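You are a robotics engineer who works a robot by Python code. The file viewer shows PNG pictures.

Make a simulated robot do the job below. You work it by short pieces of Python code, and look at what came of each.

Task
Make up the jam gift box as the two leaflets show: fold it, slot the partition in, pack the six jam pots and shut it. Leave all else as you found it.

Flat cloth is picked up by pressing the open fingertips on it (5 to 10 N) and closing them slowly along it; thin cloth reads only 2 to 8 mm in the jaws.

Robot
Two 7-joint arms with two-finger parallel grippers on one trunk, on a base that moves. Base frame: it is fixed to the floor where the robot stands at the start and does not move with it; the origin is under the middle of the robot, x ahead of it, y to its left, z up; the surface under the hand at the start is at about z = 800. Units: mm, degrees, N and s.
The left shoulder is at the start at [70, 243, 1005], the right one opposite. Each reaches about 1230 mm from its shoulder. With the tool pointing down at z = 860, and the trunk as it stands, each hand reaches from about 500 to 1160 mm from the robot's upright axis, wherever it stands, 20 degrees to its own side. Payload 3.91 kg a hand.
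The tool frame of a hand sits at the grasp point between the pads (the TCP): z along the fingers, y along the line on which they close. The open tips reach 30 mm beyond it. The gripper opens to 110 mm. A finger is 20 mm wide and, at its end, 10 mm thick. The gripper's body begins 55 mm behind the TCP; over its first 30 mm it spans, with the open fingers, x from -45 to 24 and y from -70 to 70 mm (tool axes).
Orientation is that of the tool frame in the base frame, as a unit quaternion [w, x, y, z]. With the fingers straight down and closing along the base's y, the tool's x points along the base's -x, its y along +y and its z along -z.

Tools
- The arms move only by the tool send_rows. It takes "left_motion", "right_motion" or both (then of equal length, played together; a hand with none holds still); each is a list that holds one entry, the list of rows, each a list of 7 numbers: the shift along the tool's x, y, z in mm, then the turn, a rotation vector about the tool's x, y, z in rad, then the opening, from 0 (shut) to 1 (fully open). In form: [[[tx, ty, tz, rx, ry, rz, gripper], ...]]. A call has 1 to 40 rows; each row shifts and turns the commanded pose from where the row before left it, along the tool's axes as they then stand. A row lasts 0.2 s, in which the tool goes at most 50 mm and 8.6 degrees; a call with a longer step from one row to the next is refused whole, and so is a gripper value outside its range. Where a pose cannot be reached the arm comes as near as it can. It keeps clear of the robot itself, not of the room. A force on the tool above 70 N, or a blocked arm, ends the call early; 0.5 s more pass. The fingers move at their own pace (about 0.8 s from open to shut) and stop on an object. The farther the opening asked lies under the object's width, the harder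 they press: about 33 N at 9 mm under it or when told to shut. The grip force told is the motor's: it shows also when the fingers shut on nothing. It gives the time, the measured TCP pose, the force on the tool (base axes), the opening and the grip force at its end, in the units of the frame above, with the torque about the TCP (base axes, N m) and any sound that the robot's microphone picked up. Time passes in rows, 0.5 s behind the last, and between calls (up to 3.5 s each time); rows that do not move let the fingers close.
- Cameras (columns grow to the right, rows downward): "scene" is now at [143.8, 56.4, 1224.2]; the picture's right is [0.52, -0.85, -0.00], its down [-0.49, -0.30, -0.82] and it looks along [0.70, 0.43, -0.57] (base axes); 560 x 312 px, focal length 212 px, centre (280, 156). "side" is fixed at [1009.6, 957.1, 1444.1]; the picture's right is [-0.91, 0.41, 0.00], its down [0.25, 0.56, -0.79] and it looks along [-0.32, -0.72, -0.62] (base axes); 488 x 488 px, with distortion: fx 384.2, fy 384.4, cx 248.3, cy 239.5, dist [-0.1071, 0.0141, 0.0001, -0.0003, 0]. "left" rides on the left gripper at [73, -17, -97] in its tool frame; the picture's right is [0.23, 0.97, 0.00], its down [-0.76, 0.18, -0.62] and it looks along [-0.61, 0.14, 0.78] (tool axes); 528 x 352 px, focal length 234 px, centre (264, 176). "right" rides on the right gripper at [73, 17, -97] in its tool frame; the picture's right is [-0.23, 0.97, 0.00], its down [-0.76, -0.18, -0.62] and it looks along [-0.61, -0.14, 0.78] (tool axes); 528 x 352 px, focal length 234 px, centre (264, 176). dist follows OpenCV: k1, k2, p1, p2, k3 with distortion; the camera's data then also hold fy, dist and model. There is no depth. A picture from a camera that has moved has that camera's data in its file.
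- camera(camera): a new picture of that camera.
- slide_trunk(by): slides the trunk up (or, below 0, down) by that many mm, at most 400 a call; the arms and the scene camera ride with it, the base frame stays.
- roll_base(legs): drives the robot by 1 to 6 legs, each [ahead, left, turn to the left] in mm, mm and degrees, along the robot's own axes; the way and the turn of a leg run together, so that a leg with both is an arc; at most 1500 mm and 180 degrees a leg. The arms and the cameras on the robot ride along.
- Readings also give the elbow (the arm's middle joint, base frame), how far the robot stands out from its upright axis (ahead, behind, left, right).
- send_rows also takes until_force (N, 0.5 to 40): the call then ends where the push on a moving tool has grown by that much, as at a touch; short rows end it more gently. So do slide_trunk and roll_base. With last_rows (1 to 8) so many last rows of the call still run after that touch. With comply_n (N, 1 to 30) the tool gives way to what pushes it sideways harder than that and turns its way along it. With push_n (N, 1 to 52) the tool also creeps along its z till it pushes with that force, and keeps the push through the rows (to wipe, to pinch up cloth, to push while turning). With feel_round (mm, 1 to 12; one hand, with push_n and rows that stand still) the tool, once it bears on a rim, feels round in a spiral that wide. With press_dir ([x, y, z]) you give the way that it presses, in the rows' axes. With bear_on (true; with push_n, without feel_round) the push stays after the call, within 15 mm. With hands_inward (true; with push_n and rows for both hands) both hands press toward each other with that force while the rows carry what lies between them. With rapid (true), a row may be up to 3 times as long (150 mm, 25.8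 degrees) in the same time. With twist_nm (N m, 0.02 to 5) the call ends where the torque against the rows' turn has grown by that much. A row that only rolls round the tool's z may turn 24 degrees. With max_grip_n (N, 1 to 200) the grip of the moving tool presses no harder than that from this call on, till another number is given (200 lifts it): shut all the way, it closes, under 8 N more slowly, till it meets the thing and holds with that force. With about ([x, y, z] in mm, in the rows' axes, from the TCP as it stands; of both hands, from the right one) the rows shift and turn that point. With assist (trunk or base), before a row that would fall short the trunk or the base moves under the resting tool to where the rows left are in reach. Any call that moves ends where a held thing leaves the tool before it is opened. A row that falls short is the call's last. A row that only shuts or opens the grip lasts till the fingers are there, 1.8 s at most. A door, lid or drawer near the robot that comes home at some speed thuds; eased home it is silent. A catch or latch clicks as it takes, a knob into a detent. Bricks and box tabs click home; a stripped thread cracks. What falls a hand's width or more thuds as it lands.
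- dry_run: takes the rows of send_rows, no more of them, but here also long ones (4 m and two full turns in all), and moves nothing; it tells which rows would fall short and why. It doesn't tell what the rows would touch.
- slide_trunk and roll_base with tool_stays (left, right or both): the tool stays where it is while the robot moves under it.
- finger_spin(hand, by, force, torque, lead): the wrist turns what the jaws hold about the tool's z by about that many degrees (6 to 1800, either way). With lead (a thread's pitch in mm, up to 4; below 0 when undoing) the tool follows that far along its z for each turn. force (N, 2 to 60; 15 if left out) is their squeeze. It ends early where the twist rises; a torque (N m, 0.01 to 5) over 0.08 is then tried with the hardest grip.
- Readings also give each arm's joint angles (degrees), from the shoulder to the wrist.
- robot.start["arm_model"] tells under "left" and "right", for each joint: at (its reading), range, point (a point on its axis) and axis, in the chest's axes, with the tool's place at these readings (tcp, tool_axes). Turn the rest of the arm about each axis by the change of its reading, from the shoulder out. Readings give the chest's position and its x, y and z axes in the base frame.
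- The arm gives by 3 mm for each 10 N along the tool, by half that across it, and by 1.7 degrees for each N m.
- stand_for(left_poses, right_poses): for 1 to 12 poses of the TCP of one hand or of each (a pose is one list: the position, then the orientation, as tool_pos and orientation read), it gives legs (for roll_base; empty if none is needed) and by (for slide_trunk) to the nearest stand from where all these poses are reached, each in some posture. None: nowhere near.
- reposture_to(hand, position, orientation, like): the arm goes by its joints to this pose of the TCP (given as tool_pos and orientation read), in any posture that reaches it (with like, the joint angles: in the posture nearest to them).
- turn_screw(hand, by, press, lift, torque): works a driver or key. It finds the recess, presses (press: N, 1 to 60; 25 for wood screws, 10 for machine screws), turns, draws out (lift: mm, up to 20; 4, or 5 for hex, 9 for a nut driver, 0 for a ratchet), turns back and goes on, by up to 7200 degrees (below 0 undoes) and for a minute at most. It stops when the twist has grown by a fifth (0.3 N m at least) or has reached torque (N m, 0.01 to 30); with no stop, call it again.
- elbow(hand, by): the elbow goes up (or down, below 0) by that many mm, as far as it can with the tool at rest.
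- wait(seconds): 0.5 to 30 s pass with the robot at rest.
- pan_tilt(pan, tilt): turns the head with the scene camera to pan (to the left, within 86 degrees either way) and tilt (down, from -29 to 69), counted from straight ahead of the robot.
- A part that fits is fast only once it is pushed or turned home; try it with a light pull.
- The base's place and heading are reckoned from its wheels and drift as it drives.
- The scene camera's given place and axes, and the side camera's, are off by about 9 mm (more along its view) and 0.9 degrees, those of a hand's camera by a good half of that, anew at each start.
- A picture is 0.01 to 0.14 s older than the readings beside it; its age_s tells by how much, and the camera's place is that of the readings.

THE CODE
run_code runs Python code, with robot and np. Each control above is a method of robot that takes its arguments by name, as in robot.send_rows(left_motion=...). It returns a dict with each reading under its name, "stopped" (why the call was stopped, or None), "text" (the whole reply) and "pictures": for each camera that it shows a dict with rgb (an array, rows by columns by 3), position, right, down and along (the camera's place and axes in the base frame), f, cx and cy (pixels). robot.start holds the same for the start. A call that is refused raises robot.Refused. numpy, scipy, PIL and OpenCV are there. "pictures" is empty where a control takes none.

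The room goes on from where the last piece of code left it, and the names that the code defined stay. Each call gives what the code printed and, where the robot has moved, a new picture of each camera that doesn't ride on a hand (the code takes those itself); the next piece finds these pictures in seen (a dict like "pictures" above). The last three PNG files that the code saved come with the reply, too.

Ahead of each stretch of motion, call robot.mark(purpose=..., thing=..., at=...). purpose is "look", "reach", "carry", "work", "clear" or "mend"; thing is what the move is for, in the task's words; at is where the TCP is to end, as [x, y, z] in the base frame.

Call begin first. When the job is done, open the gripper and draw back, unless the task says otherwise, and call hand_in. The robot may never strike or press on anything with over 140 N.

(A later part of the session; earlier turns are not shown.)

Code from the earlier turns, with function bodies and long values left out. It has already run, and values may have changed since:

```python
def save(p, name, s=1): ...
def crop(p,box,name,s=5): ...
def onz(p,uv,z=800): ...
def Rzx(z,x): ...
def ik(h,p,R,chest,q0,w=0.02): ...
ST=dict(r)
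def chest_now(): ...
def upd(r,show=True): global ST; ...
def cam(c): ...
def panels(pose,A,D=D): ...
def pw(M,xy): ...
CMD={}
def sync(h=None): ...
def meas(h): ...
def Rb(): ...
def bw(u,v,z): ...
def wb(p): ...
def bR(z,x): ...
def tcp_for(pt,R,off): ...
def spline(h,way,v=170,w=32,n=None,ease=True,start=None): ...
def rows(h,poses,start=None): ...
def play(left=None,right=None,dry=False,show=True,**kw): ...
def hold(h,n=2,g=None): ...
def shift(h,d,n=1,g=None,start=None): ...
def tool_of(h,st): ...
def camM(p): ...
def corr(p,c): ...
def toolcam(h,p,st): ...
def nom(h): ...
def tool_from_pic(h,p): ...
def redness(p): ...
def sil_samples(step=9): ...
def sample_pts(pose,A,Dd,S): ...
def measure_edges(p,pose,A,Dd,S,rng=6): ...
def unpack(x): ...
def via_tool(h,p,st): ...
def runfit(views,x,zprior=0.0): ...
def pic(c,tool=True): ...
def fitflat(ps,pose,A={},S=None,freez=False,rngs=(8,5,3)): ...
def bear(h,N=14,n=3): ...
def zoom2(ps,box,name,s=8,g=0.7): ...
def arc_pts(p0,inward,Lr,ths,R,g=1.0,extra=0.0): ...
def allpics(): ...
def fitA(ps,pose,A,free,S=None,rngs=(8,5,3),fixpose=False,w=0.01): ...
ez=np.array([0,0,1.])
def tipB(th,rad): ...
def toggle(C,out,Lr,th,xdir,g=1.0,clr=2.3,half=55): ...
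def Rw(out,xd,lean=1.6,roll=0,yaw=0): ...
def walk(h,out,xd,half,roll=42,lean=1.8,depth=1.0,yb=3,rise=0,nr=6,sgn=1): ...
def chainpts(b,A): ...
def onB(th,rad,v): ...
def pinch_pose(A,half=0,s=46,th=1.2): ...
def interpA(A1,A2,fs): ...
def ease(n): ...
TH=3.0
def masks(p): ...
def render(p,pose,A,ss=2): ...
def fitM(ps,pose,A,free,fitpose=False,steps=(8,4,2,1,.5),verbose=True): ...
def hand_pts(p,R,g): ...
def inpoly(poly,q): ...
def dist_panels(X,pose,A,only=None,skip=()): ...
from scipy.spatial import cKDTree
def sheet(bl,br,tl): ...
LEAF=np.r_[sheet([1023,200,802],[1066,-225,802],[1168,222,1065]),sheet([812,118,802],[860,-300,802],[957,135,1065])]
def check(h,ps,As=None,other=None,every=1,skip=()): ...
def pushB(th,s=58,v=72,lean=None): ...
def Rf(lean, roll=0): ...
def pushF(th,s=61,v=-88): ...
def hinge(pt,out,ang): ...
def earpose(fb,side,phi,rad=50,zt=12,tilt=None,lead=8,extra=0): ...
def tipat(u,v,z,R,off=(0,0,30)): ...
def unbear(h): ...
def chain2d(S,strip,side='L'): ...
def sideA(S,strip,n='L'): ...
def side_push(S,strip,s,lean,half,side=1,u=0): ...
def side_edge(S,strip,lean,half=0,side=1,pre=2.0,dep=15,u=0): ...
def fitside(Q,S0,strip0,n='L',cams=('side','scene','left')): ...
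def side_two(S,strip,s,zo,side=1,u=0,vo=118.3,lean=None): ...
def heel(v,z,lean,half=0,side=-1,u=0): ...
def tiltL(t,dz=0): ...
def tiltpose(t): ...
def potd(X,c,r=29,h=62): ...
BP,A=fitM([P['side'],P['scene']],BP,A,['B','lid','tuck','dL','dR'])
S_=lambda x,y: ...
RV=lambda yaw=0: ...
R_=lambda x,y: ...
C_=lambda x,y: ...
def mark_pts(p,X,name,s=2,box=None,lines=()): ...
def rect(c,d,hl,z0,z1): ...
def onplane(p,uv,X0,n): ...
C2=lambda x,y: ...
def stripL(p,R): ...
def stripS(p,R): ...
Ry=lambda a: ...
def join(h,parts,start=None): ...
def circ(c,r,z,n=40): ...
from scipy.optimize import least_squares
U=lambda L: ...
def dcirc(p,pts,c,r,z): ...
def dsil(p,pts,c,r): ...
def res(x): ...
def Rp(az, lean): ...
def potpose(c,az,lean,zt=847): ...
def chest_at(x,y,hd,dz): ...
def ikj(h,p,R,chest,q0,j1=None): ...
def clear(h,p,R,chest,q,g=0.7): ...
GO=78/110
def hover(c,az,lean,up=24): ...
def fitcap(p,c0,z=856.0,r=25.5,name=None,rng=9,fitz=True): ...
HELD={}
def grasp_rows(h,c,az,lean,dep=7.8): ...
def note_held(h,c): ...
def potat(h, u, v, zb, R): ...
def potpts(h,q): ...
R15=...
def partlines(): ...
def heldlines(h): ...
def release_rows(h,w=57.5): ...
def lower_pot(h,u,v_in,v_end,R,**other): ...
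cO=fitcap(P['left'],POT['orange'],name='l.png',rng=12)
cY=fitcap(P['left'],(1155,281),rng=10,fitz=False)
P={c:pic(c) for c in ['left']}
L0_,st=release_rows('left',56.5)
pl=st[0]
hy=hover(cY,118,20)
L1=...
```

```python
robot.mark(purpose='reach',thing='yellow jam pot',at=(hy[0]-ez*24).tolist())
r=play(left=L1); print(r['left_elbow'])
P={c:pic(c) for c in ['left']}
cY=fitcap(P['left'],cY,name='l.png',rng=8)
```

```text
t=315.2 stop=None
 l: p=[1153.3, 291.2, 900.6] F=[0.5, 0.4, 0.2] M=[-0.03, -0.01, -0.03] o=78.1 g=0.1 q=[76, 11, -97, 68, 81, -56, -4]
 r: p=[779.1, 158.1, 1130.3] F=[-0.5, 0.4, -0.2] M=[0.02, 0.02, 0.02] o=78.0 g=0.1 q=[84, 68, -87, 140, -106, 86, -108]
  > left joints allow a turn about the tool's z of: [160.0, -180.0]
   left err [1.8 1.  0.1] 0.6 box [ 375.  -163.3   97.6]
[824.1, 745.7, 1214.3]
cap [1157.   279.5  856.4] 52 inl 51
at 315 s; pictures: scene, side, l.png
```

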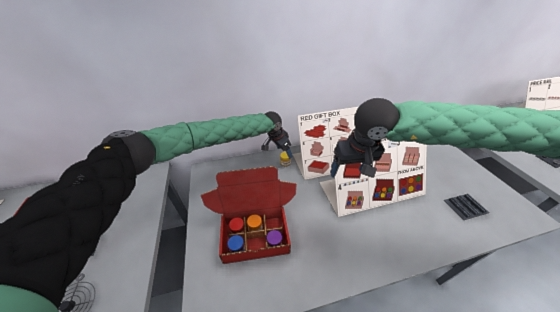

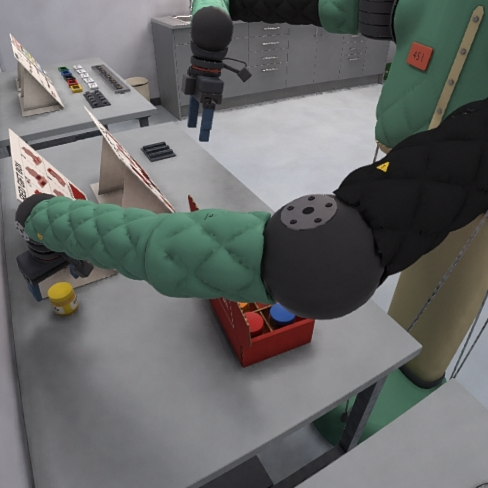

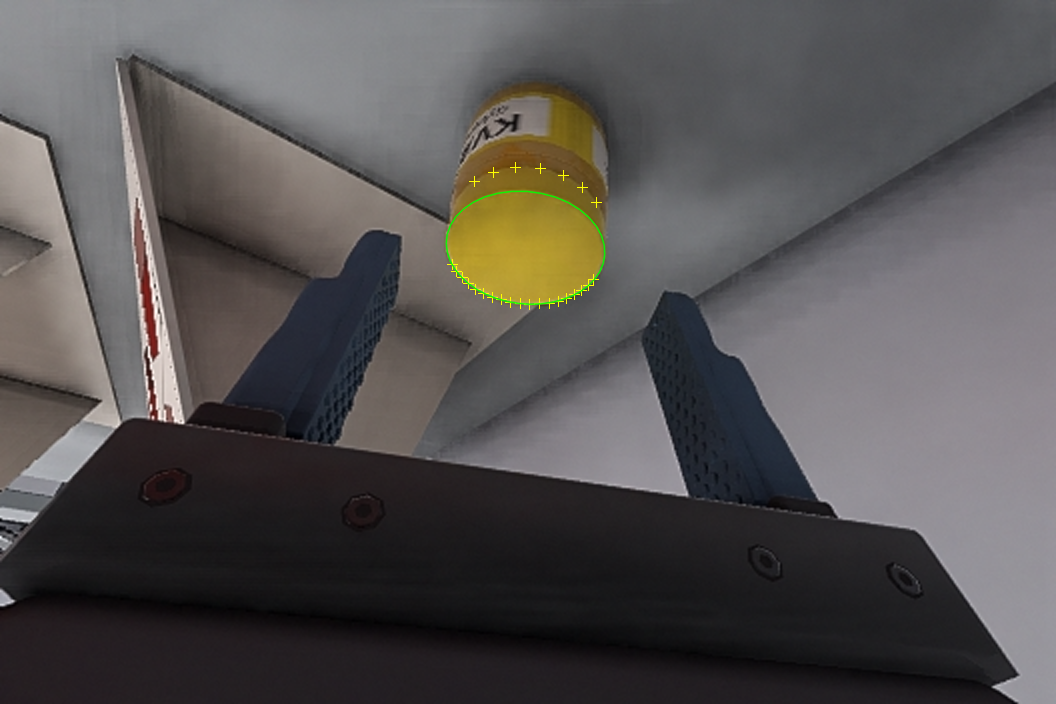

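```python
L1=grasp_rows('left',cY,118,20,dep=7.3)
robot.mark(purpose='reach',thing='yellow jam pot',at=L1[-1][0].tolist())
r=play(left=L1); note_held('left',cY)
pl=CMD['left'][0]; R20=Rf(20)
L1=join('left',[([(pl+np.array([-3,8,28]),None,0)],90,30),([((1125,460,965),Rp(128,20),0),((1040,675,985),Rp(147,20),0),((905,726,990),Rp(162,20),0),((790,685,985),Rp(174,20),0),(potat('left',-25,120,92,R20),R20,0),(potat('left',-32,35,86,R20),R20,0),(potat('left',-34,1.3,76,R20),R20,0)],190,30)])
print(len(L1),[dist_panels(np.concatenate([potpts('left',q)]+list(hand_pts(q[0],q[1],.47).values())),BP,A)[0] for q in L1])
rr=play(left=L1,dry=True)
if 'every row' in rr['text'] and 50<r['left_opening']<54 and HELD['left'][2]<24.5:
    robot.mark(purpose='carry',thing='yellow jam pot',at=potat('left',-34,1.3,0,R20).tolist())
    r=play(left=L1)
P={c:pic(c) for c in ['left']}
mark_pts(P['left'],[],'l.png',2,lines=partlines()+heldlines('left'))
for n,c in [('blue',bw(-34,68,0)),('purple',bw(-34,-66,0))]:
    try: print(n,wb(fitcap(P['left'],c,z=858.5,fitz=False)))
    except Exception as e: print(n,e)
```

```text
t=318.0 stop=None
 l: p=[1151.8, 287.5, 876.8] F=[-0.7, 0.9, 0.1] M=[0.02, 0.02, 0.02] o=52.0 g=33.2 q=[75, 10, -97, 66, 82, -54, -5]
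 r: p=[779.2, 157.9, 1130.2] F=[0.1, 0.8, -0.2] M=[0.02, 0.02, 0.04] o=78.0 g=0.1 q=[84, 68, -87, 140, -106, 86, -108]
  > left joints allow a turn about the tool's z of: [160.0, -180.0]
   left err [-0.8 -0.1 -0.5] 0.3 box [ 373.5 -167.    73.8]
left cap top in tool [-1.98  0.   22.42]
27 [192, 189, 182, 174, 165, 155, 144, 134, 131, 121, 116, 117, 114, 97, 79, 72, 72, 58, 55, 60, 61, 40, 25, 22, 25, 19, 14]
every row is in reach
t=324.6 stop=None
 l: p=[735.1, 453.8, 955.6] F=[-0.2, 0.0, -1.4] M=[0.0, 0.01, 0.02] o=52.0 g=33.2 q=[68, 35, -100, 135, 42, -92, 103]
 r: p=[779.0, 158.0, 1130.3] F=[0.4, -0.7, -0.1] M=[0.0, 0.0, -0.01] o=78.0 g=0.0 q=[83, 68, -87, 140, -106, 86, -108]
  > left joints allow a turn about the tool's z of: [310.0, -110.0]
   left err [1.7 1.5 0.7] 0.6 box [-41.8   2.7 152.6]
cap [742.5 519.8 858.5] 49 inl 42
blue [-33.85  68.7   55.51]
cap [745.2 388.4 858.5] 37 inl 17
purple [-32.25 -62.72  55.5 ]
at 325 s; pictures: scene, side, l.png
```

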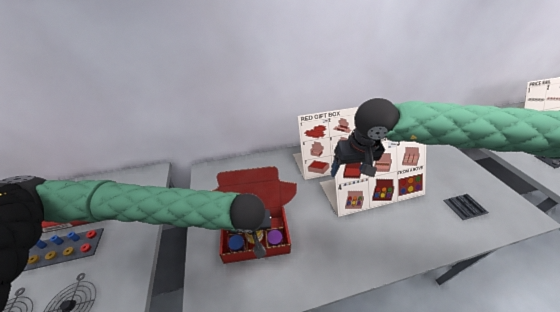

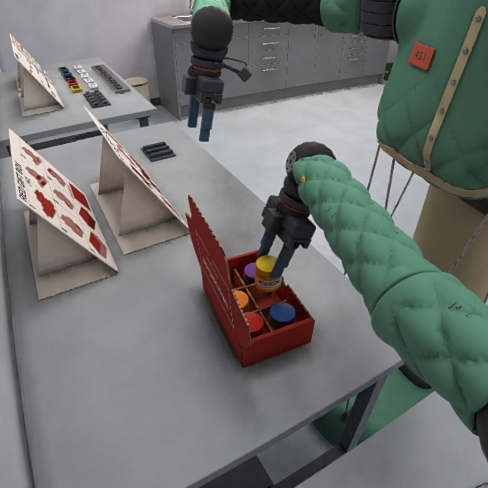

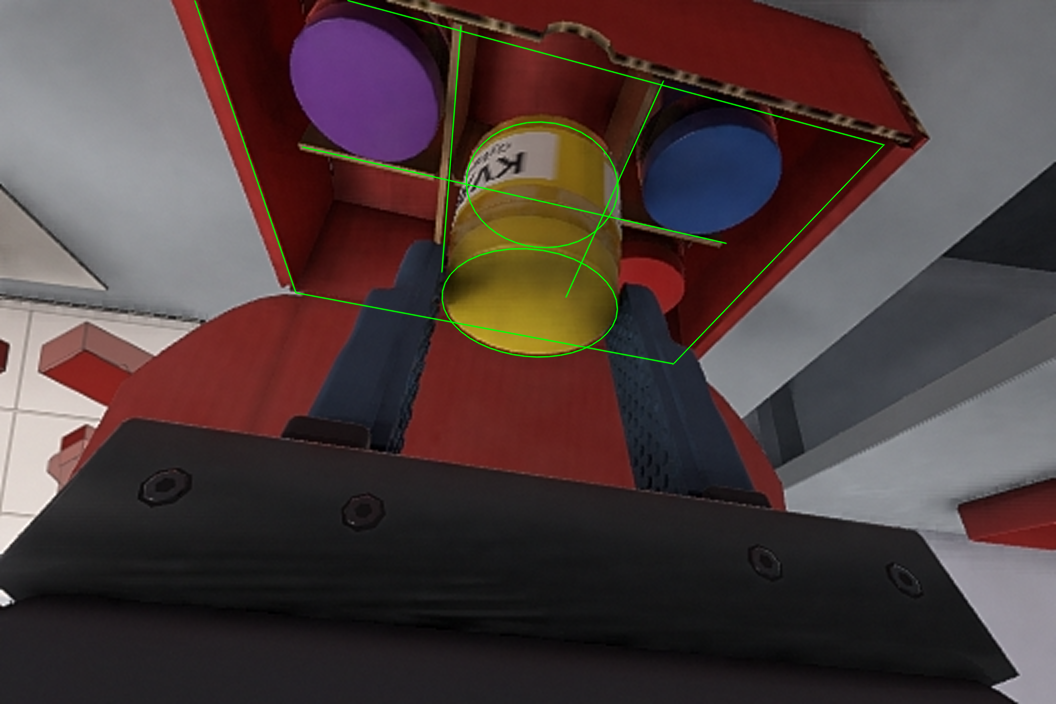

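```python
c0=onz(P['left'],(365/2,88/2),858.5); cp=wb(fitcap(P['left'],c0,z=858.5,fitz=False,rng=5)); print(wb(c0),cp)
vm=float(np.clip((cp[1]+68.7)/2,-0.8,1.8)); print(vm)
robot.mark(purpose='carry',thing='yellow jam pot',at=potat('left',-33,vm,0,R20).tolist())
r=lower_pot('left',-33,vm,vm,R20)
P={c:pic(c) for c in ['left']}
mark_pts(P['left'],[],'l.png',2,lines=partlines()+heldlines('left'))
```

```text
cap [742.5 386.9 858.5] 45 inl 38
[-39.28 -64.3   55.5 ] [-35.01 -64.22  55.51]
1.8
t=327.7 stop=stopped in row 3 (left hand): the force on the tool changed by as much as was asked; the commanded pose now lies on the row's line, as far along as the tool got
 l: p=[734.9, 453.6, 881.1] F=[0.5, -0.2, -2.1] M=[0.02, 0.01, -0.01] o=52.0 g=33.3 q=[64, 34, -104, 130, 35, -88, 103]
 r: p=[779.3, 157.9, 1130.1] F=[-1.1, -0.2, -0.1] M=[0.01, 0.01, -0.02] o=78.0 g=0.0 q=[83, 68, -87, 140, -106, 86, -108]
  > left joints allow a turn about the tool's z of: [310.0, -150.0]
  > stopped in row 3 (left hand): the force on the tool changed by as much as was asked; the commanded pose now lies on the row's line, as far along as the tool got
   left err [0. 0. 0.] 0.0 box [-42.    2.6  78.1]
pot bottom at [-32.4   2.7   2.3]
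at 328 s; pictures: scene, side, l.png
```

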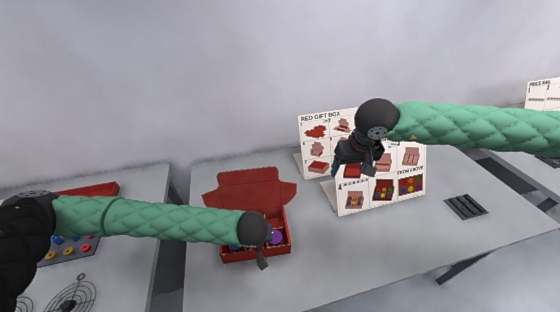

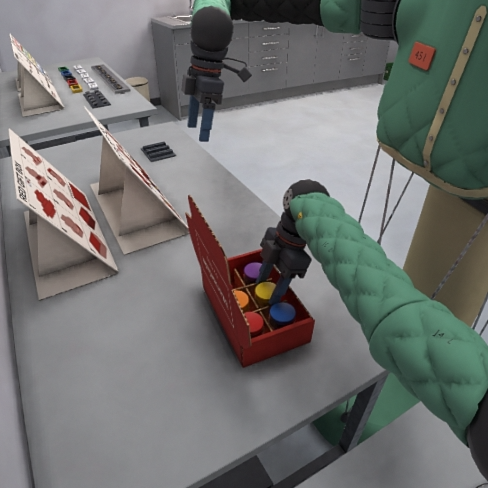

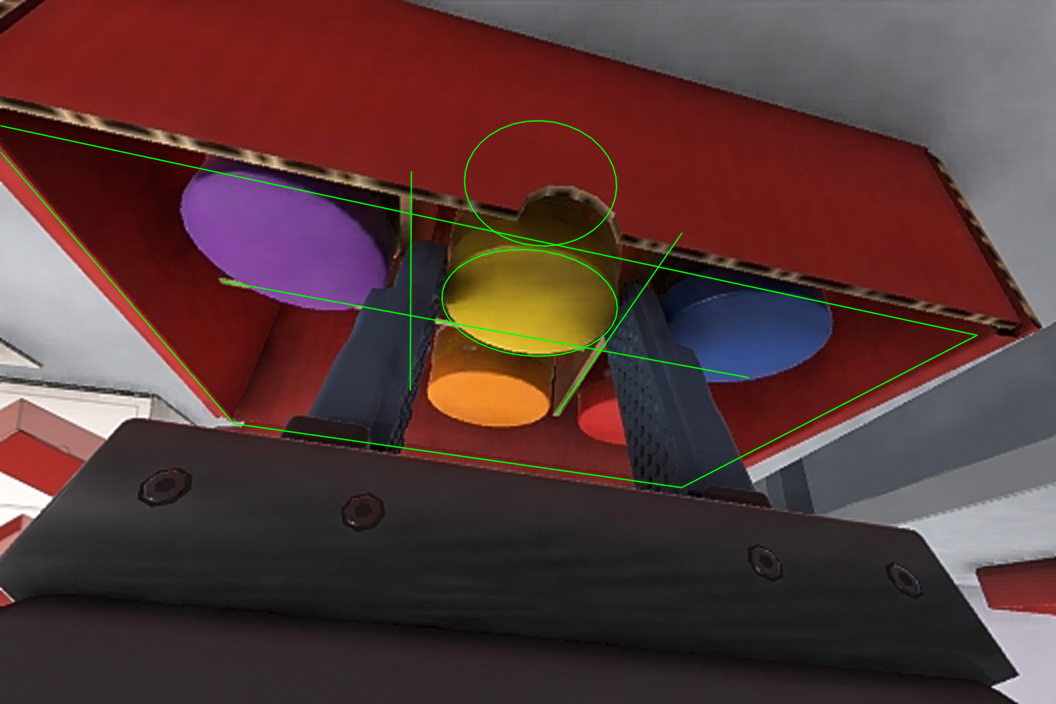

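```python
L0_,st=release_rows('left',56.5); pl=st[0]
L1=L0_+join('left',[([(pl+ez*30,None,None)],85,30),([(pl+np.array([0,60,110]),Rf(14),0.5),((745,640,1090),Rf(6),0.3)],200,30)],start=st)
check('left',L1,every=3); rr=play(left=L1,dry=True)
if 'every row' in rr['text']:
    robot.mark(purpose='clear',thing='yellow jam pot',at=L1[-1][0].tolist())
    r=play(left=L1)
    PB={c:pic(c) for c in ['scene','side','left']}
    robot.mark(purpose='reach',thing='green jam pot',at=[1195,-290,877])
    r=upd(robot.roll_base(legs=[[25,-580,0]])); sync(); print(ST['robot x, y, heading'])
P={c:pic(c) for c in ['scene','side','right']}
save(P['right'],'r.png',2); save(P['scene'],'sc.png',2); crop(PB['scene'],(195,155,315,270),'b.png',8)
```

```text
0 [-42   3  78] fing (21, 'F') body (55, 'F') cam (88, 'F') arm (131, 'tuck') hands 212 leaf 291 zmin 49 q [64, 34, -104, 129, 35, -87, 102] 
3 [-42   3 100] fing (28, 'F') body (76, 'F') cam (107, 'F') arm (132, 'tuck') hands 201 leaf 295 zmin 71 q [65, 34, -103, 131, 37, -88, 102] 
6 [-42  59 185] fing (85, 'rL') body (99, 'tuck') cam (192, 'rL') arm (147, 'tuck') hands 226 leaf 358 zmin 156 q [71, 43, -97, 137, 52, -88, 97] 
9 [-36 141 257] fing (108, 'tuck') body (104, 'tuck') cam (204, 'tuck') arm (183, 'tuck') hands 294 leaf 439 zmin 228 q [77, 55, -92, 140, 67, -87, 87] 
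11 [-30 189 287] fing (121, 'tuck') body (126, 'tuck') cam (216, 'tuck') arm (213, 'tuck') hands 341 leaf 483 zmin 259 q [79, 61, -90, 140, 74, -87, 80] 
every row is in reach
t=331.0 stop=None
 l: p=[744.8, 640.6, 1090.3] F=[0.0, -0.2, 0.3] M=[-0.03, 0.06, -0.03] o=32.5 g=0.1 q=[80, 61, -90, 141, 75, -88, 81]
 r: p=[780.4, 158.4, 1131.6] F=[0.4, 0.6, -0.4] M=[-0.01, 0.02, 0.01] o=78.0 g=0.1 q=[83, 68, -87, 140, -106, 86, -108]
  > left joints allow a turn about the tool's z of: [250.0, -90.0]
   left err [-0.2  0.6  0.3] 0.5 box [-30.6 189.5 287.3]
t=334.9 stop=None
 l: p=[766.9, 54.5, 1089.1] F=[0.7, 0.0, 0.2] M=[-0.01, 0.01, 0.03] o=32.5 g=0.0 q=[80, 61, -90, 141, 75, -88, 81]
 r: p=[803.5, -426.2, 1130.3] F=[-0.2, 0.6, 0.3] M=[0.02, 0.01, 0.03] o=78.0 g=0.0 q=[83, 68, -87, 140, -106, 86, -108]
[254.2, -156.0, 0.1]
at 335 s; pictures: scene, side, r.png, sc.png, b.png
```

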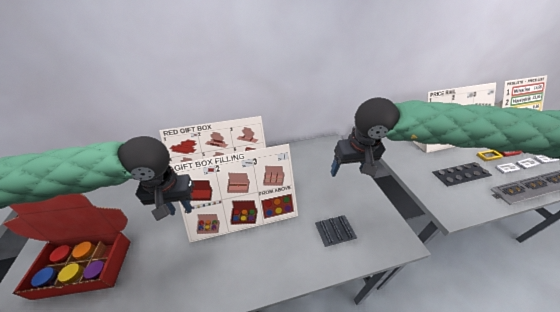

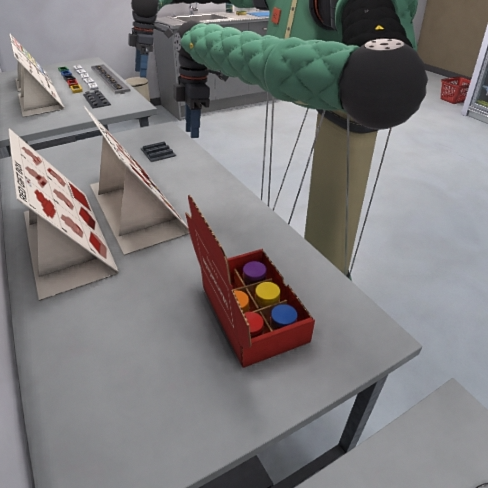

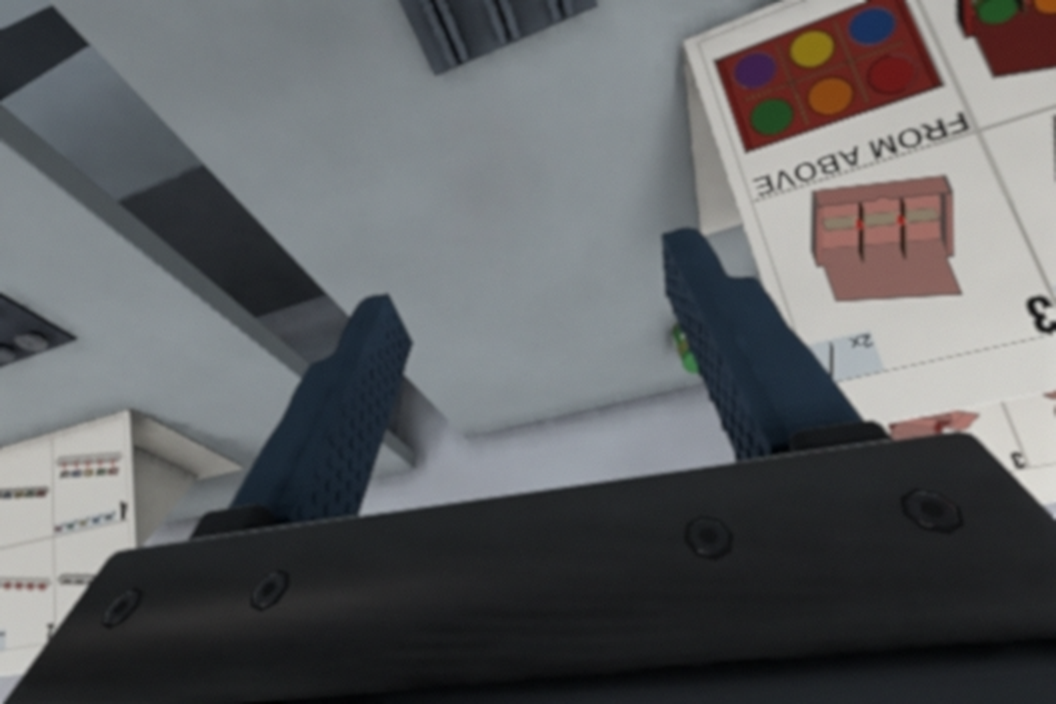

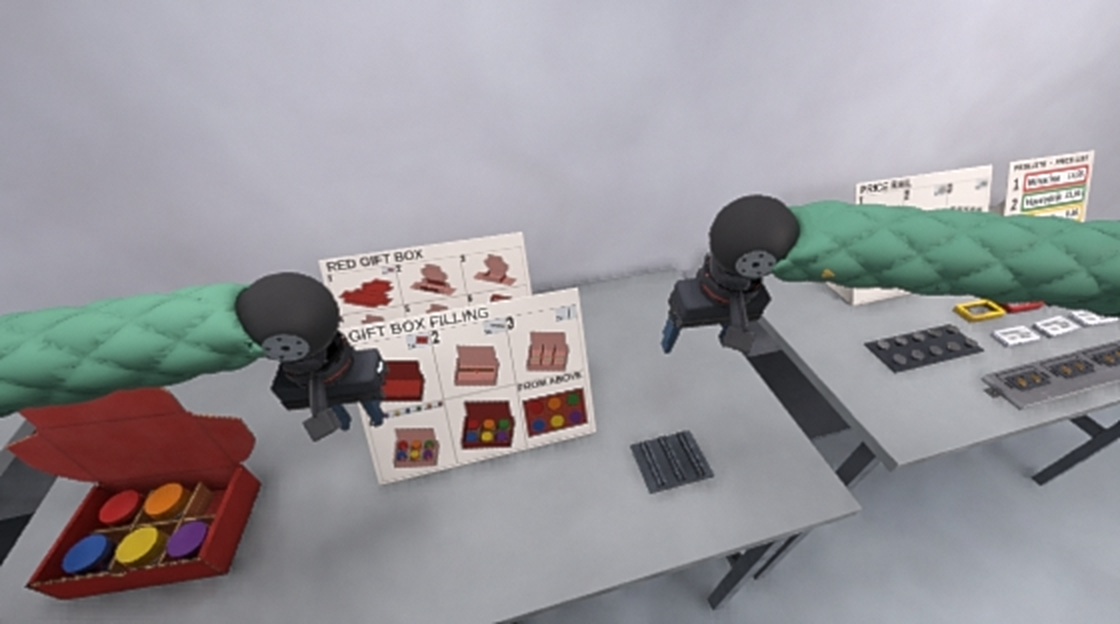

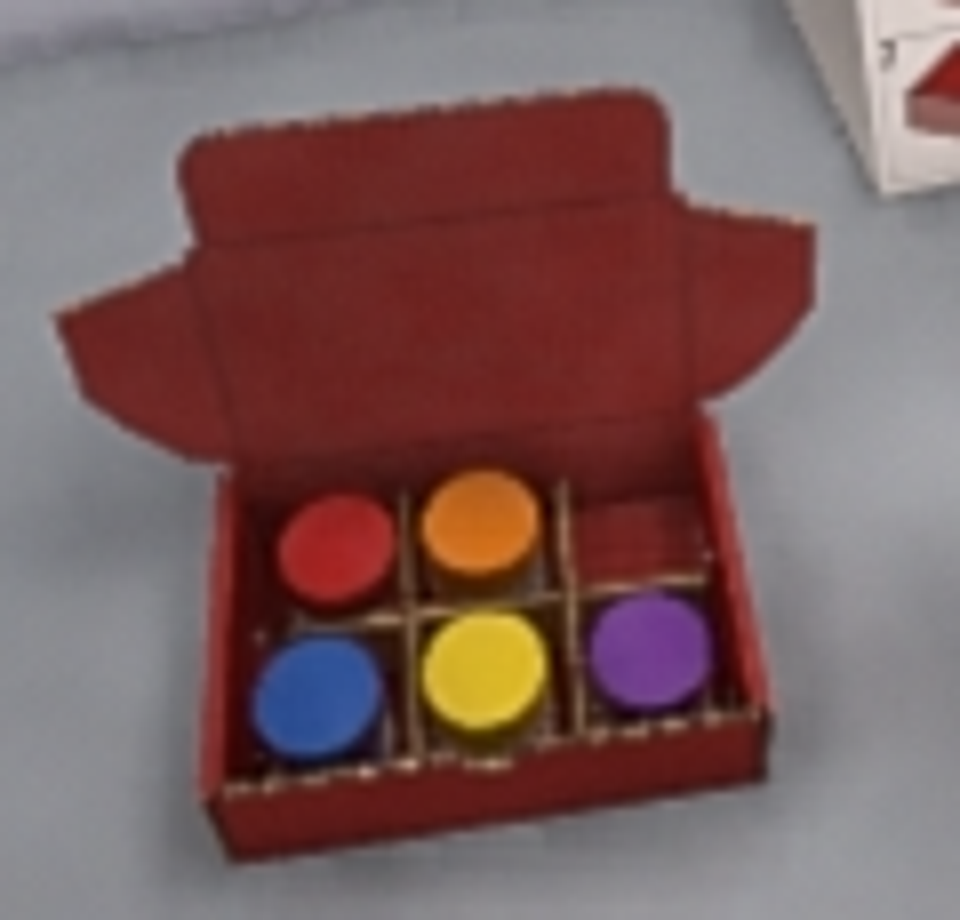

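```python
crop(P['right'],(320,145,370,200),'r.png',16)
p=P['right']; s=P['scene']
print('front leaflet bottom right',onz(p,(684/2,42/2),801),onz(s,(596/2,433/2),801))
print('front top right',onz(s,(577/2,288/2),1065),'back top right',onz(s,(523/2,233/2),1065),'back top left',onz(s,(319/2,260/2),1065))
print('table back edge',onz(p,(470/2,436/2),800.5),onz(p,(700/2,385/2),800.5))
```

```text
front leaflet bottom right [ 865.43 -305.38  801.  ] [ 863.15 -304.09  801.  ]
front top right [1009.67 -283.8  1065.  ] back top right [1215.36 -199.07 1065.  ] back top left [1173.77  217.63 1065.  ]
table back edge [1376.52 -646.41  800.5 ] [1335.25 -271.28  800.5 ]
at 335 s; pictures: r.png
```

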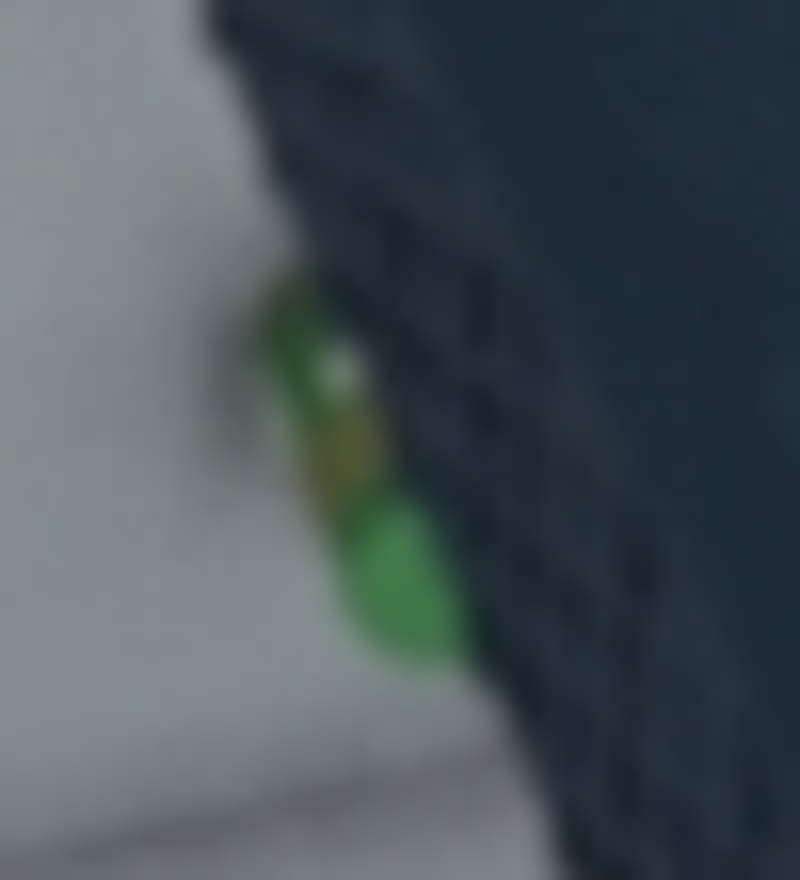

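```python
U=lambda L:np.array([(320+x/16,145+y/16) for x,y in L])
top=U([(340,590),(370,650),(430,668)]); sd=U([(258,340),(300,490)])
sol=least_squares(lambda c:np.r_[dcirc(p,top,c,25.5,856),dsil(p,sd,c,26.5)*0.4],[1200,-270],diff_step=1e-3); print(sol.x,sol.fun); cG=sol.x
mark_pts(p,[],'r.png',8,box=(310,140,380,205),lines=[circ(cG,25.5,856),circ(cG,26.5,802)])
qr=np.array(ST['right_joint angles'])
for az,le in [(-120,20),(-110,20),(-130,20),(-100,20)]:
    hg=hover(cG,az,le)
    for up in (0,):
        q,e=ik('right',hg[0]-ez*24,hg[1],chest_now(),qr,0.05); print(az,le,np.round(q).astype(int),round(e),clear('right',hg[0]-ez*24,hg[1],chest_now(),q))
```

```text
[1198.81 -287.33] [ 0.28  0.22  0.05 -0.41 -0.04]
-120 20 [  96   24 -137   82  -90   26 -172] 63 (658, 44, array([ 837., -595., 1378.]))
-110 20 [ 101   19 -147   84  -92   16 -172] 90 (668, 56, array([ 846., -560., 1416.]))
-130 20 [  90   27 -125   79  -90   35 -172] 31 (646, 34, array([ 826., -623., 1329.]))
-100 20 [ 100   20 -147   86 -102   13 -172] 115 (676, 68, array([ 844., -567., 1413.]))
at 335 s; pictures: r.png
```

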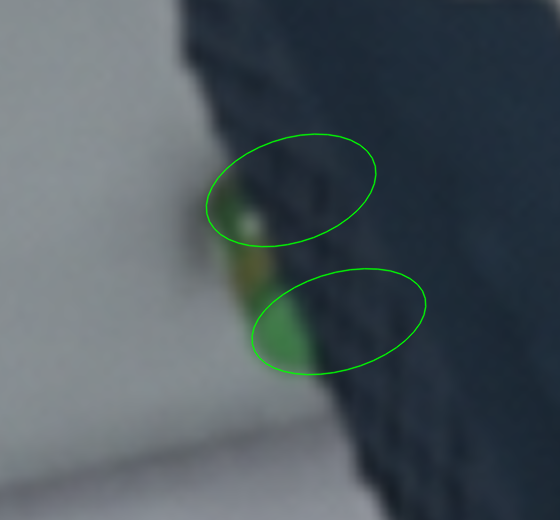

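```python
LEAF2=LEAF+np.array([4,2,0]); TLF=cKDTree(LEAF2)
for az,le in [(-135,20),(-140,20),(-145,20),(-150,20),(-140,15),(-145,25)]:
    hg=hover(cG,az,le); out=[]
    for j1 in (65,75,85):
        q,e=ikj('right',hg[0]-ez*24,hg[1],chest_now(),qr,j1); out.append((int(q[6]),round(e),clear('right',hg[0]-ez*24,hg[1],chest_now(),q)[1]))
    print(az,le,out,{k:round(TLF.query(v)[0].min()) for k,v in hand_pts(hg[0]-ez*24,hg[1],0.7).items()})
hg=hover(cG,-143,20,up=30)
R1=join('right',[([((960,-455,1075),Rp(-168,15),GO),((1120,-400,985),Rp(-152,19),GO),(hg[0]+np.array([-14,-28,22]),hg[1],GO),hg],170,30)]); check('right',R1,every=2)
rr=play(right=R1+[(hg[0]-ez*30,hg[1],GO)],dry=True)
```

```text
-135 20 [(-171, 13, 31), (-171, 13, 31), (-171, 13, 31)] {'fing': 44, 'body': 31, 'cam': 120}
-140 20 [(-171, 0, 27), (-171, 0, 27), (-169, 0, 27)] {'fing': 41, 'body': 27, 'cam': 113}
-145 20 [(-168, 0, 24), (-164, 0, 24), (-162, 0, 24)] {'fing': 38, 'body': 24, 'cam': 106}
-150 20 [(-161, 0, 22), (-157, 0, 22), (-154, 0, 22)] {'fing': 35, 'body': 22, 'cam': 99}
-140 15 [(-171, 1, 23), (-171, 0, 23), (-171, 0, 23)] {'fing': 38, 'body': 23, 'cam': 109}
-145 25 [(-166, 0, 27), (-162, 0, 27), (-158, 0, 27)] {'fing': 40, 'body': 27, 'cam': 110}
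0 [  35 -884  323] fing (678, 'dR') body (679, 'dR') cam (727, 'dR') arm (742, 'dR') hands 347 leaf 192 zmin 294 q [83, 68, -88, 137, -106, 85, -111] 
2 [  95 -900  304] fing (689, 'dR') body (688, 'dR') cam (736, 'dR') arm (748, 'dR') hands 370 leaf 155 zmin 275 q [82, 66, -88, 130, -108, 81, -121] 
4 [ 153 -907  281] fing (696, 'dR') body (693, 'dR') cam (740, 'dR') arm (750, 'dR') hands 390 leaf 128 zmin 252 q [81, 64, -89, 122, -109, 77, -130] 
6 [ 210 -905  256] fing (698, 'dR') body (693, 'dR') cam (741, 'dR') arm (747, 'dR') hands 408 leaf 112 zmin 227 q [80, 60, -90, 114, -109, 72, -138] 
8 [ 268 -889  226] fing (693, 'dR') body (685, 'dR') cam (734, 'dR') arm (736, 'dR') hands 420 leaf 93 zmin 197 q [78, 55, -90, 106, -109, 68, -146] 
10 [ 319 -865  194] fing (683, 'dR') body (672, 'dR') cam (723, 'dR') arm (720, 'dR') hands 431 leaf 88 zmin 165 q [77, 49, -90, 98, -108, 64, -154] 
12 [ 358 -832  163] fing (664, 'dR') body (653, 'dR') cam (706, 'dR') arm (698, 'dR') hands 436 leaf 82 zmin 134 q [75, 44, -91, 91, -107, 61, -161] 
14 [ 389 -783  131] fing (632, 'dR') body (620, 'dR') cam (675, 'dR') arm (662, 'dR') hands 432 leaf 64 zmin 102 q [74, 38, -91, 84, -106, 59, -167] 
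16 [ 407 -748  103] fing (610, 'dR') body (598, 'dR') cam (650, 'dR') arm (634, 'dR') hands 424 leaf 24 zmin 74 q [73, 33, -91, 79, -107, 57, -168] 
every row is in reach
at 335 s; pictures: scene, side
```

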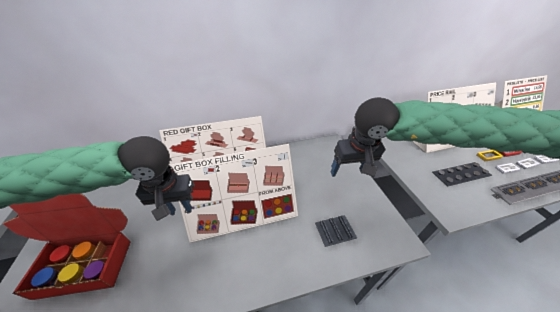

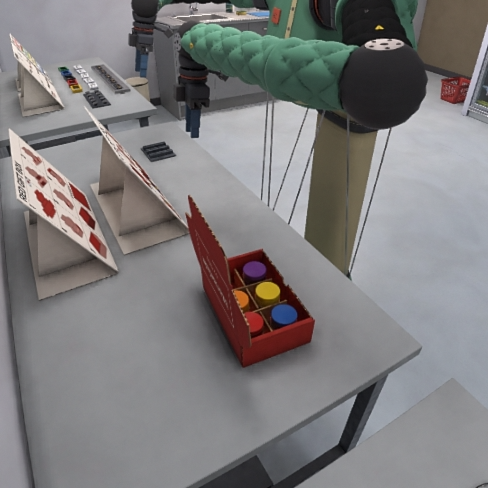

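```python
hg=hover(cG,-145,20,up=30); hg2=(hg[0]+np.array([-14,-22,4]),hg[1],GO)
R1=join('right',[([((960,-455,1075),Rp(-168,15),GO),((1120,-400,985),Rp(-153,19),GO),hg2],170,30)])
robot.mark(purpose='reach',thing='green jam pot',at=(hg[0]-ez*30).tolist())
r=play(right=R1); print(r['right_elbow'])
P={c:pic(c) for c in ['right','scene']}
cG=fitcap(P['right'],cG,rng=14)
mark_pts(P['right'],[],'r.png',2,lines=[circ(cG,25.5,cG[2]),[(1070,-223,802),(1215,-201,1065)]])
```

```text
t=339.1 stop=None
 l: p=[766.4, 56.5, 1090.0] F=[-0.1, -0.1, -1.0] M=[-0.02, 0.01, 0.0] o=32.5 g=0.0 q=[80, 61, -89, 141, 74, -88, 81]
 r: p=[1175.1, -315.3, 912.4] F=[-0.5, 0.1, -0.3] M=[0.0, -0.01, -0.01] o=78.0 g=0.0 q=[73, 37, -91, 84, -109, 58, -164]
  > right joints allow a turn about the tool's z of: [360.0, -10.0]
   right err [-1.3 -0.1  1.9] 0.2 box [ 391.7 -770.   109.4]
[763.6, -694.8, 1218.1]
cap [1200.8 -285.   856.4] 51 inl 49
at 339 s; pictures: scene, side, r.png
```

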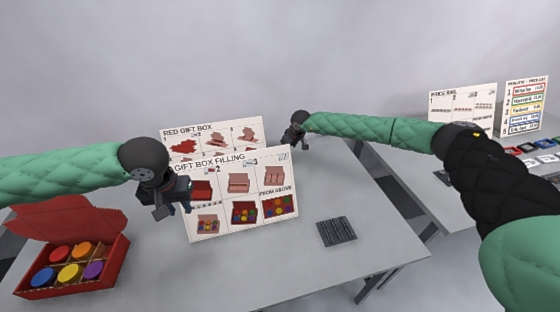

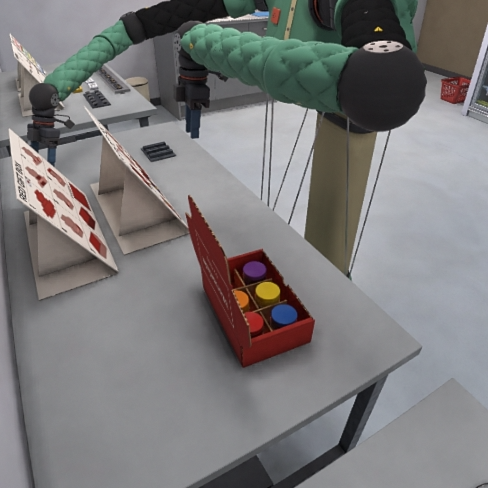

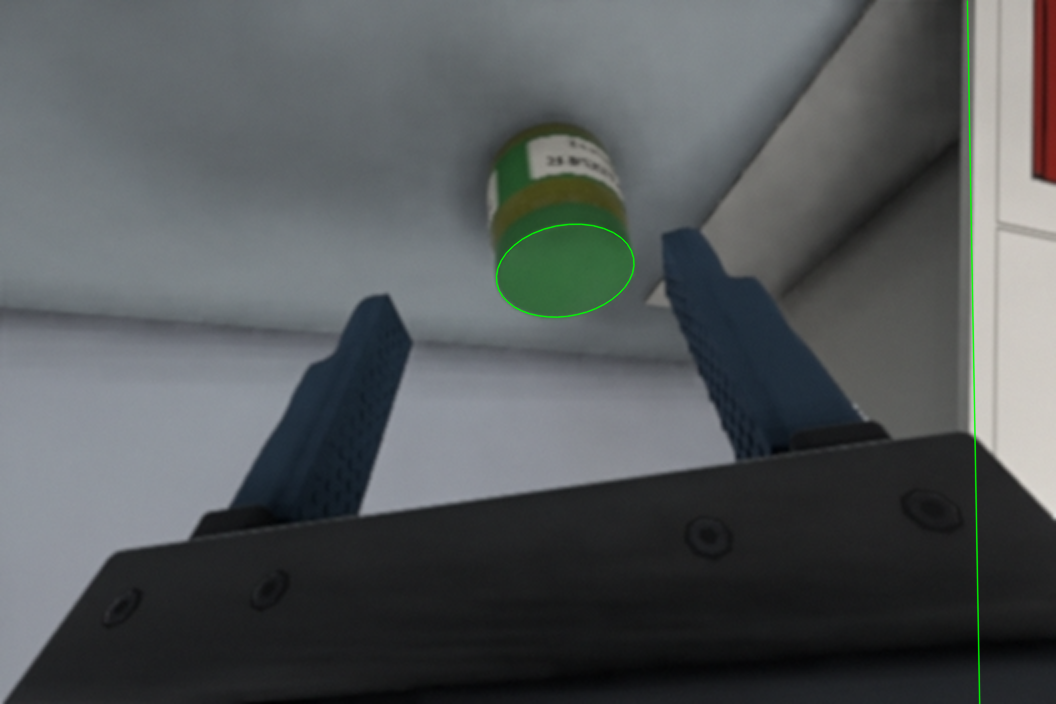

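```python
sync('right'); az=-145; R=Rp(az,20); aw=-np.array([np.cos(np.radians(az)),np.sin(np.radians(az)),0])
pg=tcp_for(cG-ez*7.3+aw*1.0,R,[0,0,30])
R1=join('right',[([(pg+np.array([-2,-3,18]),R,74/110),(pg+ez*8,R,66/110),(pg,R,62/110)],50,30)]); R1+=[(pg,R,0.0)]
robot.mark(purpose='reach',thing='green jam pot',at=pg.tolist())
r=play(right=R1); note_held('right',cG)
pr=CMD['right'][0]
R1=join('right',[([(pr+np.array([-6,-12,24]),None,0)],80,30),([((1115,-400,975),Rp(-153,20),0),((960,-455,1030),Rp(-168,20),0),((795,-440,1060),R20,0)],180,30)])
check('right',R1,every=3); rr=play(right=R1,dry=True)
if 'every row' in rr['text'] and 50<r['right_opening']<54 and HELD['right'][2]<24.5:
    robot.mark(purpose='carry',thing='green jam pot',at=potat('right',36,-66,0,R20).tolist())
    r=play(right=R1)
P={c:pic(c) for c in ['right']}
mark_pts(P['right'],[],'r.png',2,lines=heldlines('right'))
```

```text
t=341.8 stop=None
 l: p=[766.3, 56.5, 1090.0] F=[-0.6, -0.2, 0.3] M=[0.01, -0.04, -0.01] o=32.5 g=0.1 q=[80, 61, -89, 141, 74, -88, 81]
 r: p=[1193.8, -289.1, 875.6] F=[-0.3, 0.9, 2.2] M=[-0.03, -0.03, 0.0] o=52.1 g=33.2 q=[71, 33, -91, 78, -109, 56, -165]
  > right joints allow a turn about the tool's z of: [360.0, 0.0]
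   right err [ 0.5  1.3 -1.7] 0.2 box [ 410.6 -744.    72.6]
right cap top in tool [-1.01  0.   20.8 ]
0 [ 409 -747   80] fing (649, 'dR') body (598, 'dR') cam (647, 'dR') arm (628, 'dR') hands 424 leaf 23 zmin 51 q [71, 32, -91, 77, -109, 56, -166] 
3 [ 384 -792  128] fing (676, 'dR') body (625, 'dR') cam (674, 'dR') arm (663, 'dR') hands 432 leaf 73 zmin 99 q [73, 39, -91, 86, -109, 59, -161] 
6 [ 319 -862  179] fing (718, 'dR') body (668, 'dR') cam (718, 'dR') arm (714, 'dR') hands 430 leaf 85 zmin 150 q [75, 50, -90, 99, -111, 62, -152] 
9 [ 227 -901  213] fing (734, 'dR') body (686, 'dR') cam (733, 'dR') arm (734, 'dR') hands 411 leaf 98 zmin 184 q [75, 59, -89, 113, -115, 67, -138] 
12 [ 129 -907  238] fing (729, 'dR') body (683, 'dR') cam (730, 'dR') arm (735, 'dR') hands 384 leaf 144 zmin 209 q [75, 66, -89, 127, -119, 72, -124] 
15 [  28 -896  255] fing (719, 'dR') body (676, 'dR') cam (723, 'dR') arm (731, 'dR') hands 359 leaf 198 zmin 226 q [74, 71, -89, 140, -124, 78, -109] 
16 [  11 -892  257] fing (717, 'dR') body (673, 'dR') cam (721, 'dR') arm (729, 'dR') hands 355 leaf 207 zmin 228 q [74, 71, -89, 142, -124, 79, -106] 
every row is in reach
t=346.3 stop=None
 l: p=[767.3, 54.6, 1089.4] F=[-0.4, 0.6, -0.4] M=[0.01, 0.01, 0.03] o=32.5 g=0.1 q=[80, 61, -89, 141, 75, -88, 81]
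 r: p=[794.0, -440.9, 1058.5] F=[0.5, 0.5, -1.6] M=[-0.01, -0.01, 0.01] o=52.1 g=32.8 q=[75, 72, -90, 142, -124, 78, -106]
  > right joints allow a turn about the tool's z of: [310.0, -70.0]
   right err [-1.  -0.9 -1.5] 0.2 box [   9.6 -892.4  255.5]
at 346 s; pictures: scene, side, r.png
```

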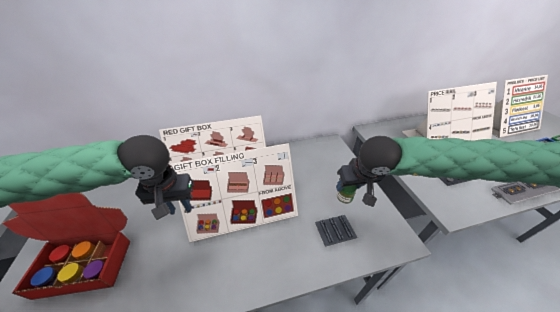

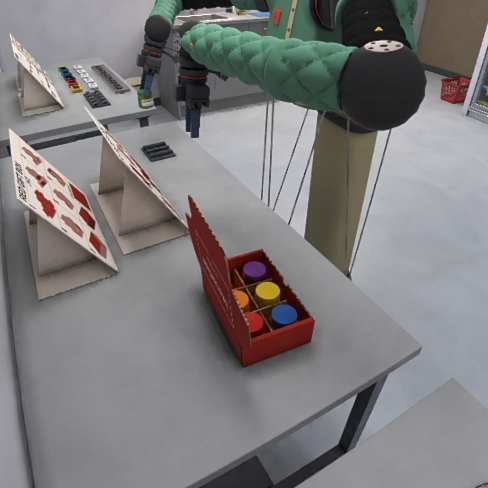

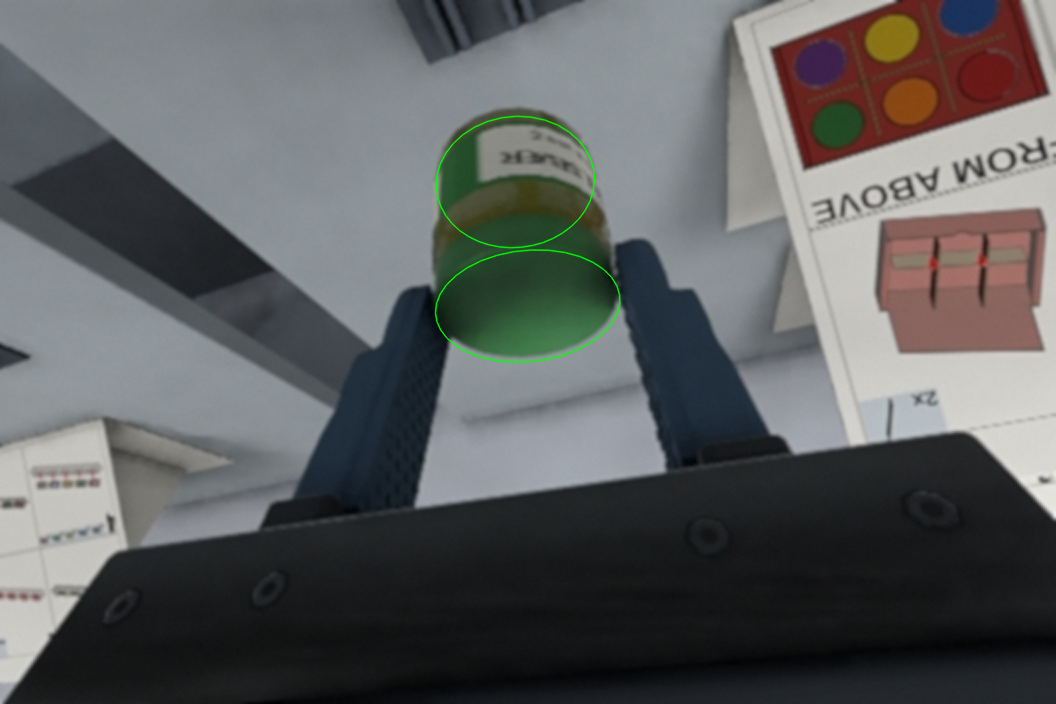

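```python
def lidA(lam=0,phi=0,tuck=None,B=None,A_=None):
    A_=A_ or A; B=A_['B'] if B is None else B
    return {**A_,'B':B,'lid':A_['B']+A_['lid']+lam-B,'dL':phi,'dR':phi,'tuck':A_['tuck'] if tuck is None else tuck}
def flap_pose(side,Aa,eps=45,camup=False,tip=(38,95),back=0,g=0.0):
    M=panels(BP,Aa)['dL' if side>0 else 'dR'][0]
    ex=M[:3,0]; ey=-side*M[:3,1]; X=pw(M,[[tip[0],-side*tip[1],-TH/2]])[0]
    e=np.radians(eps); ax=ex*np.cos(e)+ey*np.sin(e); up=-ex*np.sin(e)+ey*np.cos(e)
    R=Rzx(-ax,up if camup else -up); return (tcp_for(X+ax*back,R,[0,0,30]),R,g)
seq=[(0,0),(0,25),(0,50),(0,75),(0,96),(15,96),(30,96),(45,96)]
for st in [(130,451,0,0),(130,451,0,200),(200,451,0,200),(60,451,0,0)]:
    ch=chest_at(*st); print(st)
    for h,side,q0 in [('left',1,[85,60,-92,120,90,-60,-26.]),('right',-1,[85,50,-92,120,-85,55,-9.])]:
        for camup in (False,True):
            q=np.array(q0); out=[]
            if (h=='left')==camup: q[6]=-160
            for lam,phi in seq:
                p,R,_=flap_pose(side,lidA(lam,phi),48,camup); q,e=ikj(h,p,R,ch,q,82); out.append((np.round(q).astype(int).tolist(),round(e)))
            print('  ',h,camup,'err',[o[1] for o in out],out[0][0],out[4][0],out[7][0])
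```

```text
(130, 451, 0, 0)
   left False err [0, 0, 0, 0, 0, 0, 0, 0] [82, 55, -81, 108, 116, -63, -42] [82, 42, -81, 129, 49, -97, 88] [82, 40, -112, 140, -14, -106, 109]
   left True err [141, 39, 0, 0, 0, 0, 0, 0] [130, 41, -147, 123, 80, -6, -172] [82, 42, -81, 129, 49, -97, -92] [82, 40, -112, 140, -15, -106, -71]
   right False err [143, 41, 0, 0, 0, 0, 0, 15] [130, 40, -147, 123, -100, 6, -172] [82, 42, -81, 129, -131, 97, -93] [118, 11, -147, 139, -164, 107, -25]
   right True err [0, 0, 0, 0, 0, 0, 0, 16] [82, 54, -80, 107, -64, 64, -42] [82, 42, -81, 129, -131, 97, 87] [118, 11, -147, 139, -164, 107, 155]
(130, 451, 0, 200)
   left False err [0, 0, 0, 0, 0, 0, 0, 0] [82, 53, -102, 103, 119, -45, -56] [82, 41, -106, 125, 34, -82, 101] [82, 27, -137, 125, -18, -110, 134]
   left True err [0, 0, 0, 0, 0, 0, 25, 65] [83, 53, -103, 103, -61, 45, -56] [82, 41, -106, 125, -146, 82, 101] [95, 7, -147, 125, -164, 114, 157]
   right False err [63, 15, 0, 0, 0, 0, 26, 67] [109, 37, -147, 103, -164, -24, -120] [82, 40, -106, 125, -146, 82, -80] [95, 7, -147, 125, -164, 113, -23]
   right True err [0, 0, 0, 0, 0, 0, 27, 67] [82, 52, -102, 103, -62, 46, -56] [82, 40, -106, 125, -146, 82, 100] [95, 7, -147, 125, -164, 113, 157]
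(200, 451, 0, 200)
   left False err [0, 0, 0, 0, 0, 0, 0, 0] [82, 57, -104, 113, 113, -42, -50] [82, 41, -109, 133, 31, -87, 107] [74, 30, -133, 130, -27, -115, 125]
   left True err [84, 0, 0, 0, 0, 0, 0, 0] [112, 42, -147, 121, 65, -3, -172] [82, 41, -109, 133, 31, -87, -73] [74, 30, -133, 130, -27, -115, -54]
   right False err [86, 0, 0, 0, 0, 0, 26, 71] [112, 41, -147, 121, -114, 3, -172] [82, 41, -108, 132, -149, 87, -74] [95, 7, -147, 130, -164, 115, -22]
   right True err [0, 0, 0, 0, 0, 0, 26, 71] [82, 56, -103, 113, -67, 43, -50] [82, 41, -108, 132, -149, 87, 106] [95, 7, -147, 130, -164, 115, 158]
(60, 451, 0, 0)
   left False err [0, 0, 0, 0, 0, 0, 0, 0] [82, 50, -80, 97, 118, -66, -47] [82, 41, -81, 121, 48, -93, 82] [82, 41, -108, 133, -12, -98, 108]
   left True err [159, 57, 0, 0, 0, 0, 0, 0] [128, 37, -147, 116, 80, -3, -172] [82, 41, -81, 121, 48, -93, -98] [82, 41, -108, 133, -12, -98, -72]
   right False err [161, 60, 0, 0, 0, 0, 0, 22] [128, 36, -147, 116, -100, 3, -172] [82, 40, -80, 120, -132, 93, -99] [119, 13, -147, 132, -164, 98, -28]
   right True err [0, 0, 0, 0, 0, 0, 0, 22] [82, 49, -80, 97, -63, 67, -47] [82, 40, -80, 120, -132, 93, 81] [119, 13, -147, 132, -164, 98, 152]
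at 346 s; pictures: none, as the robot has not moved
```

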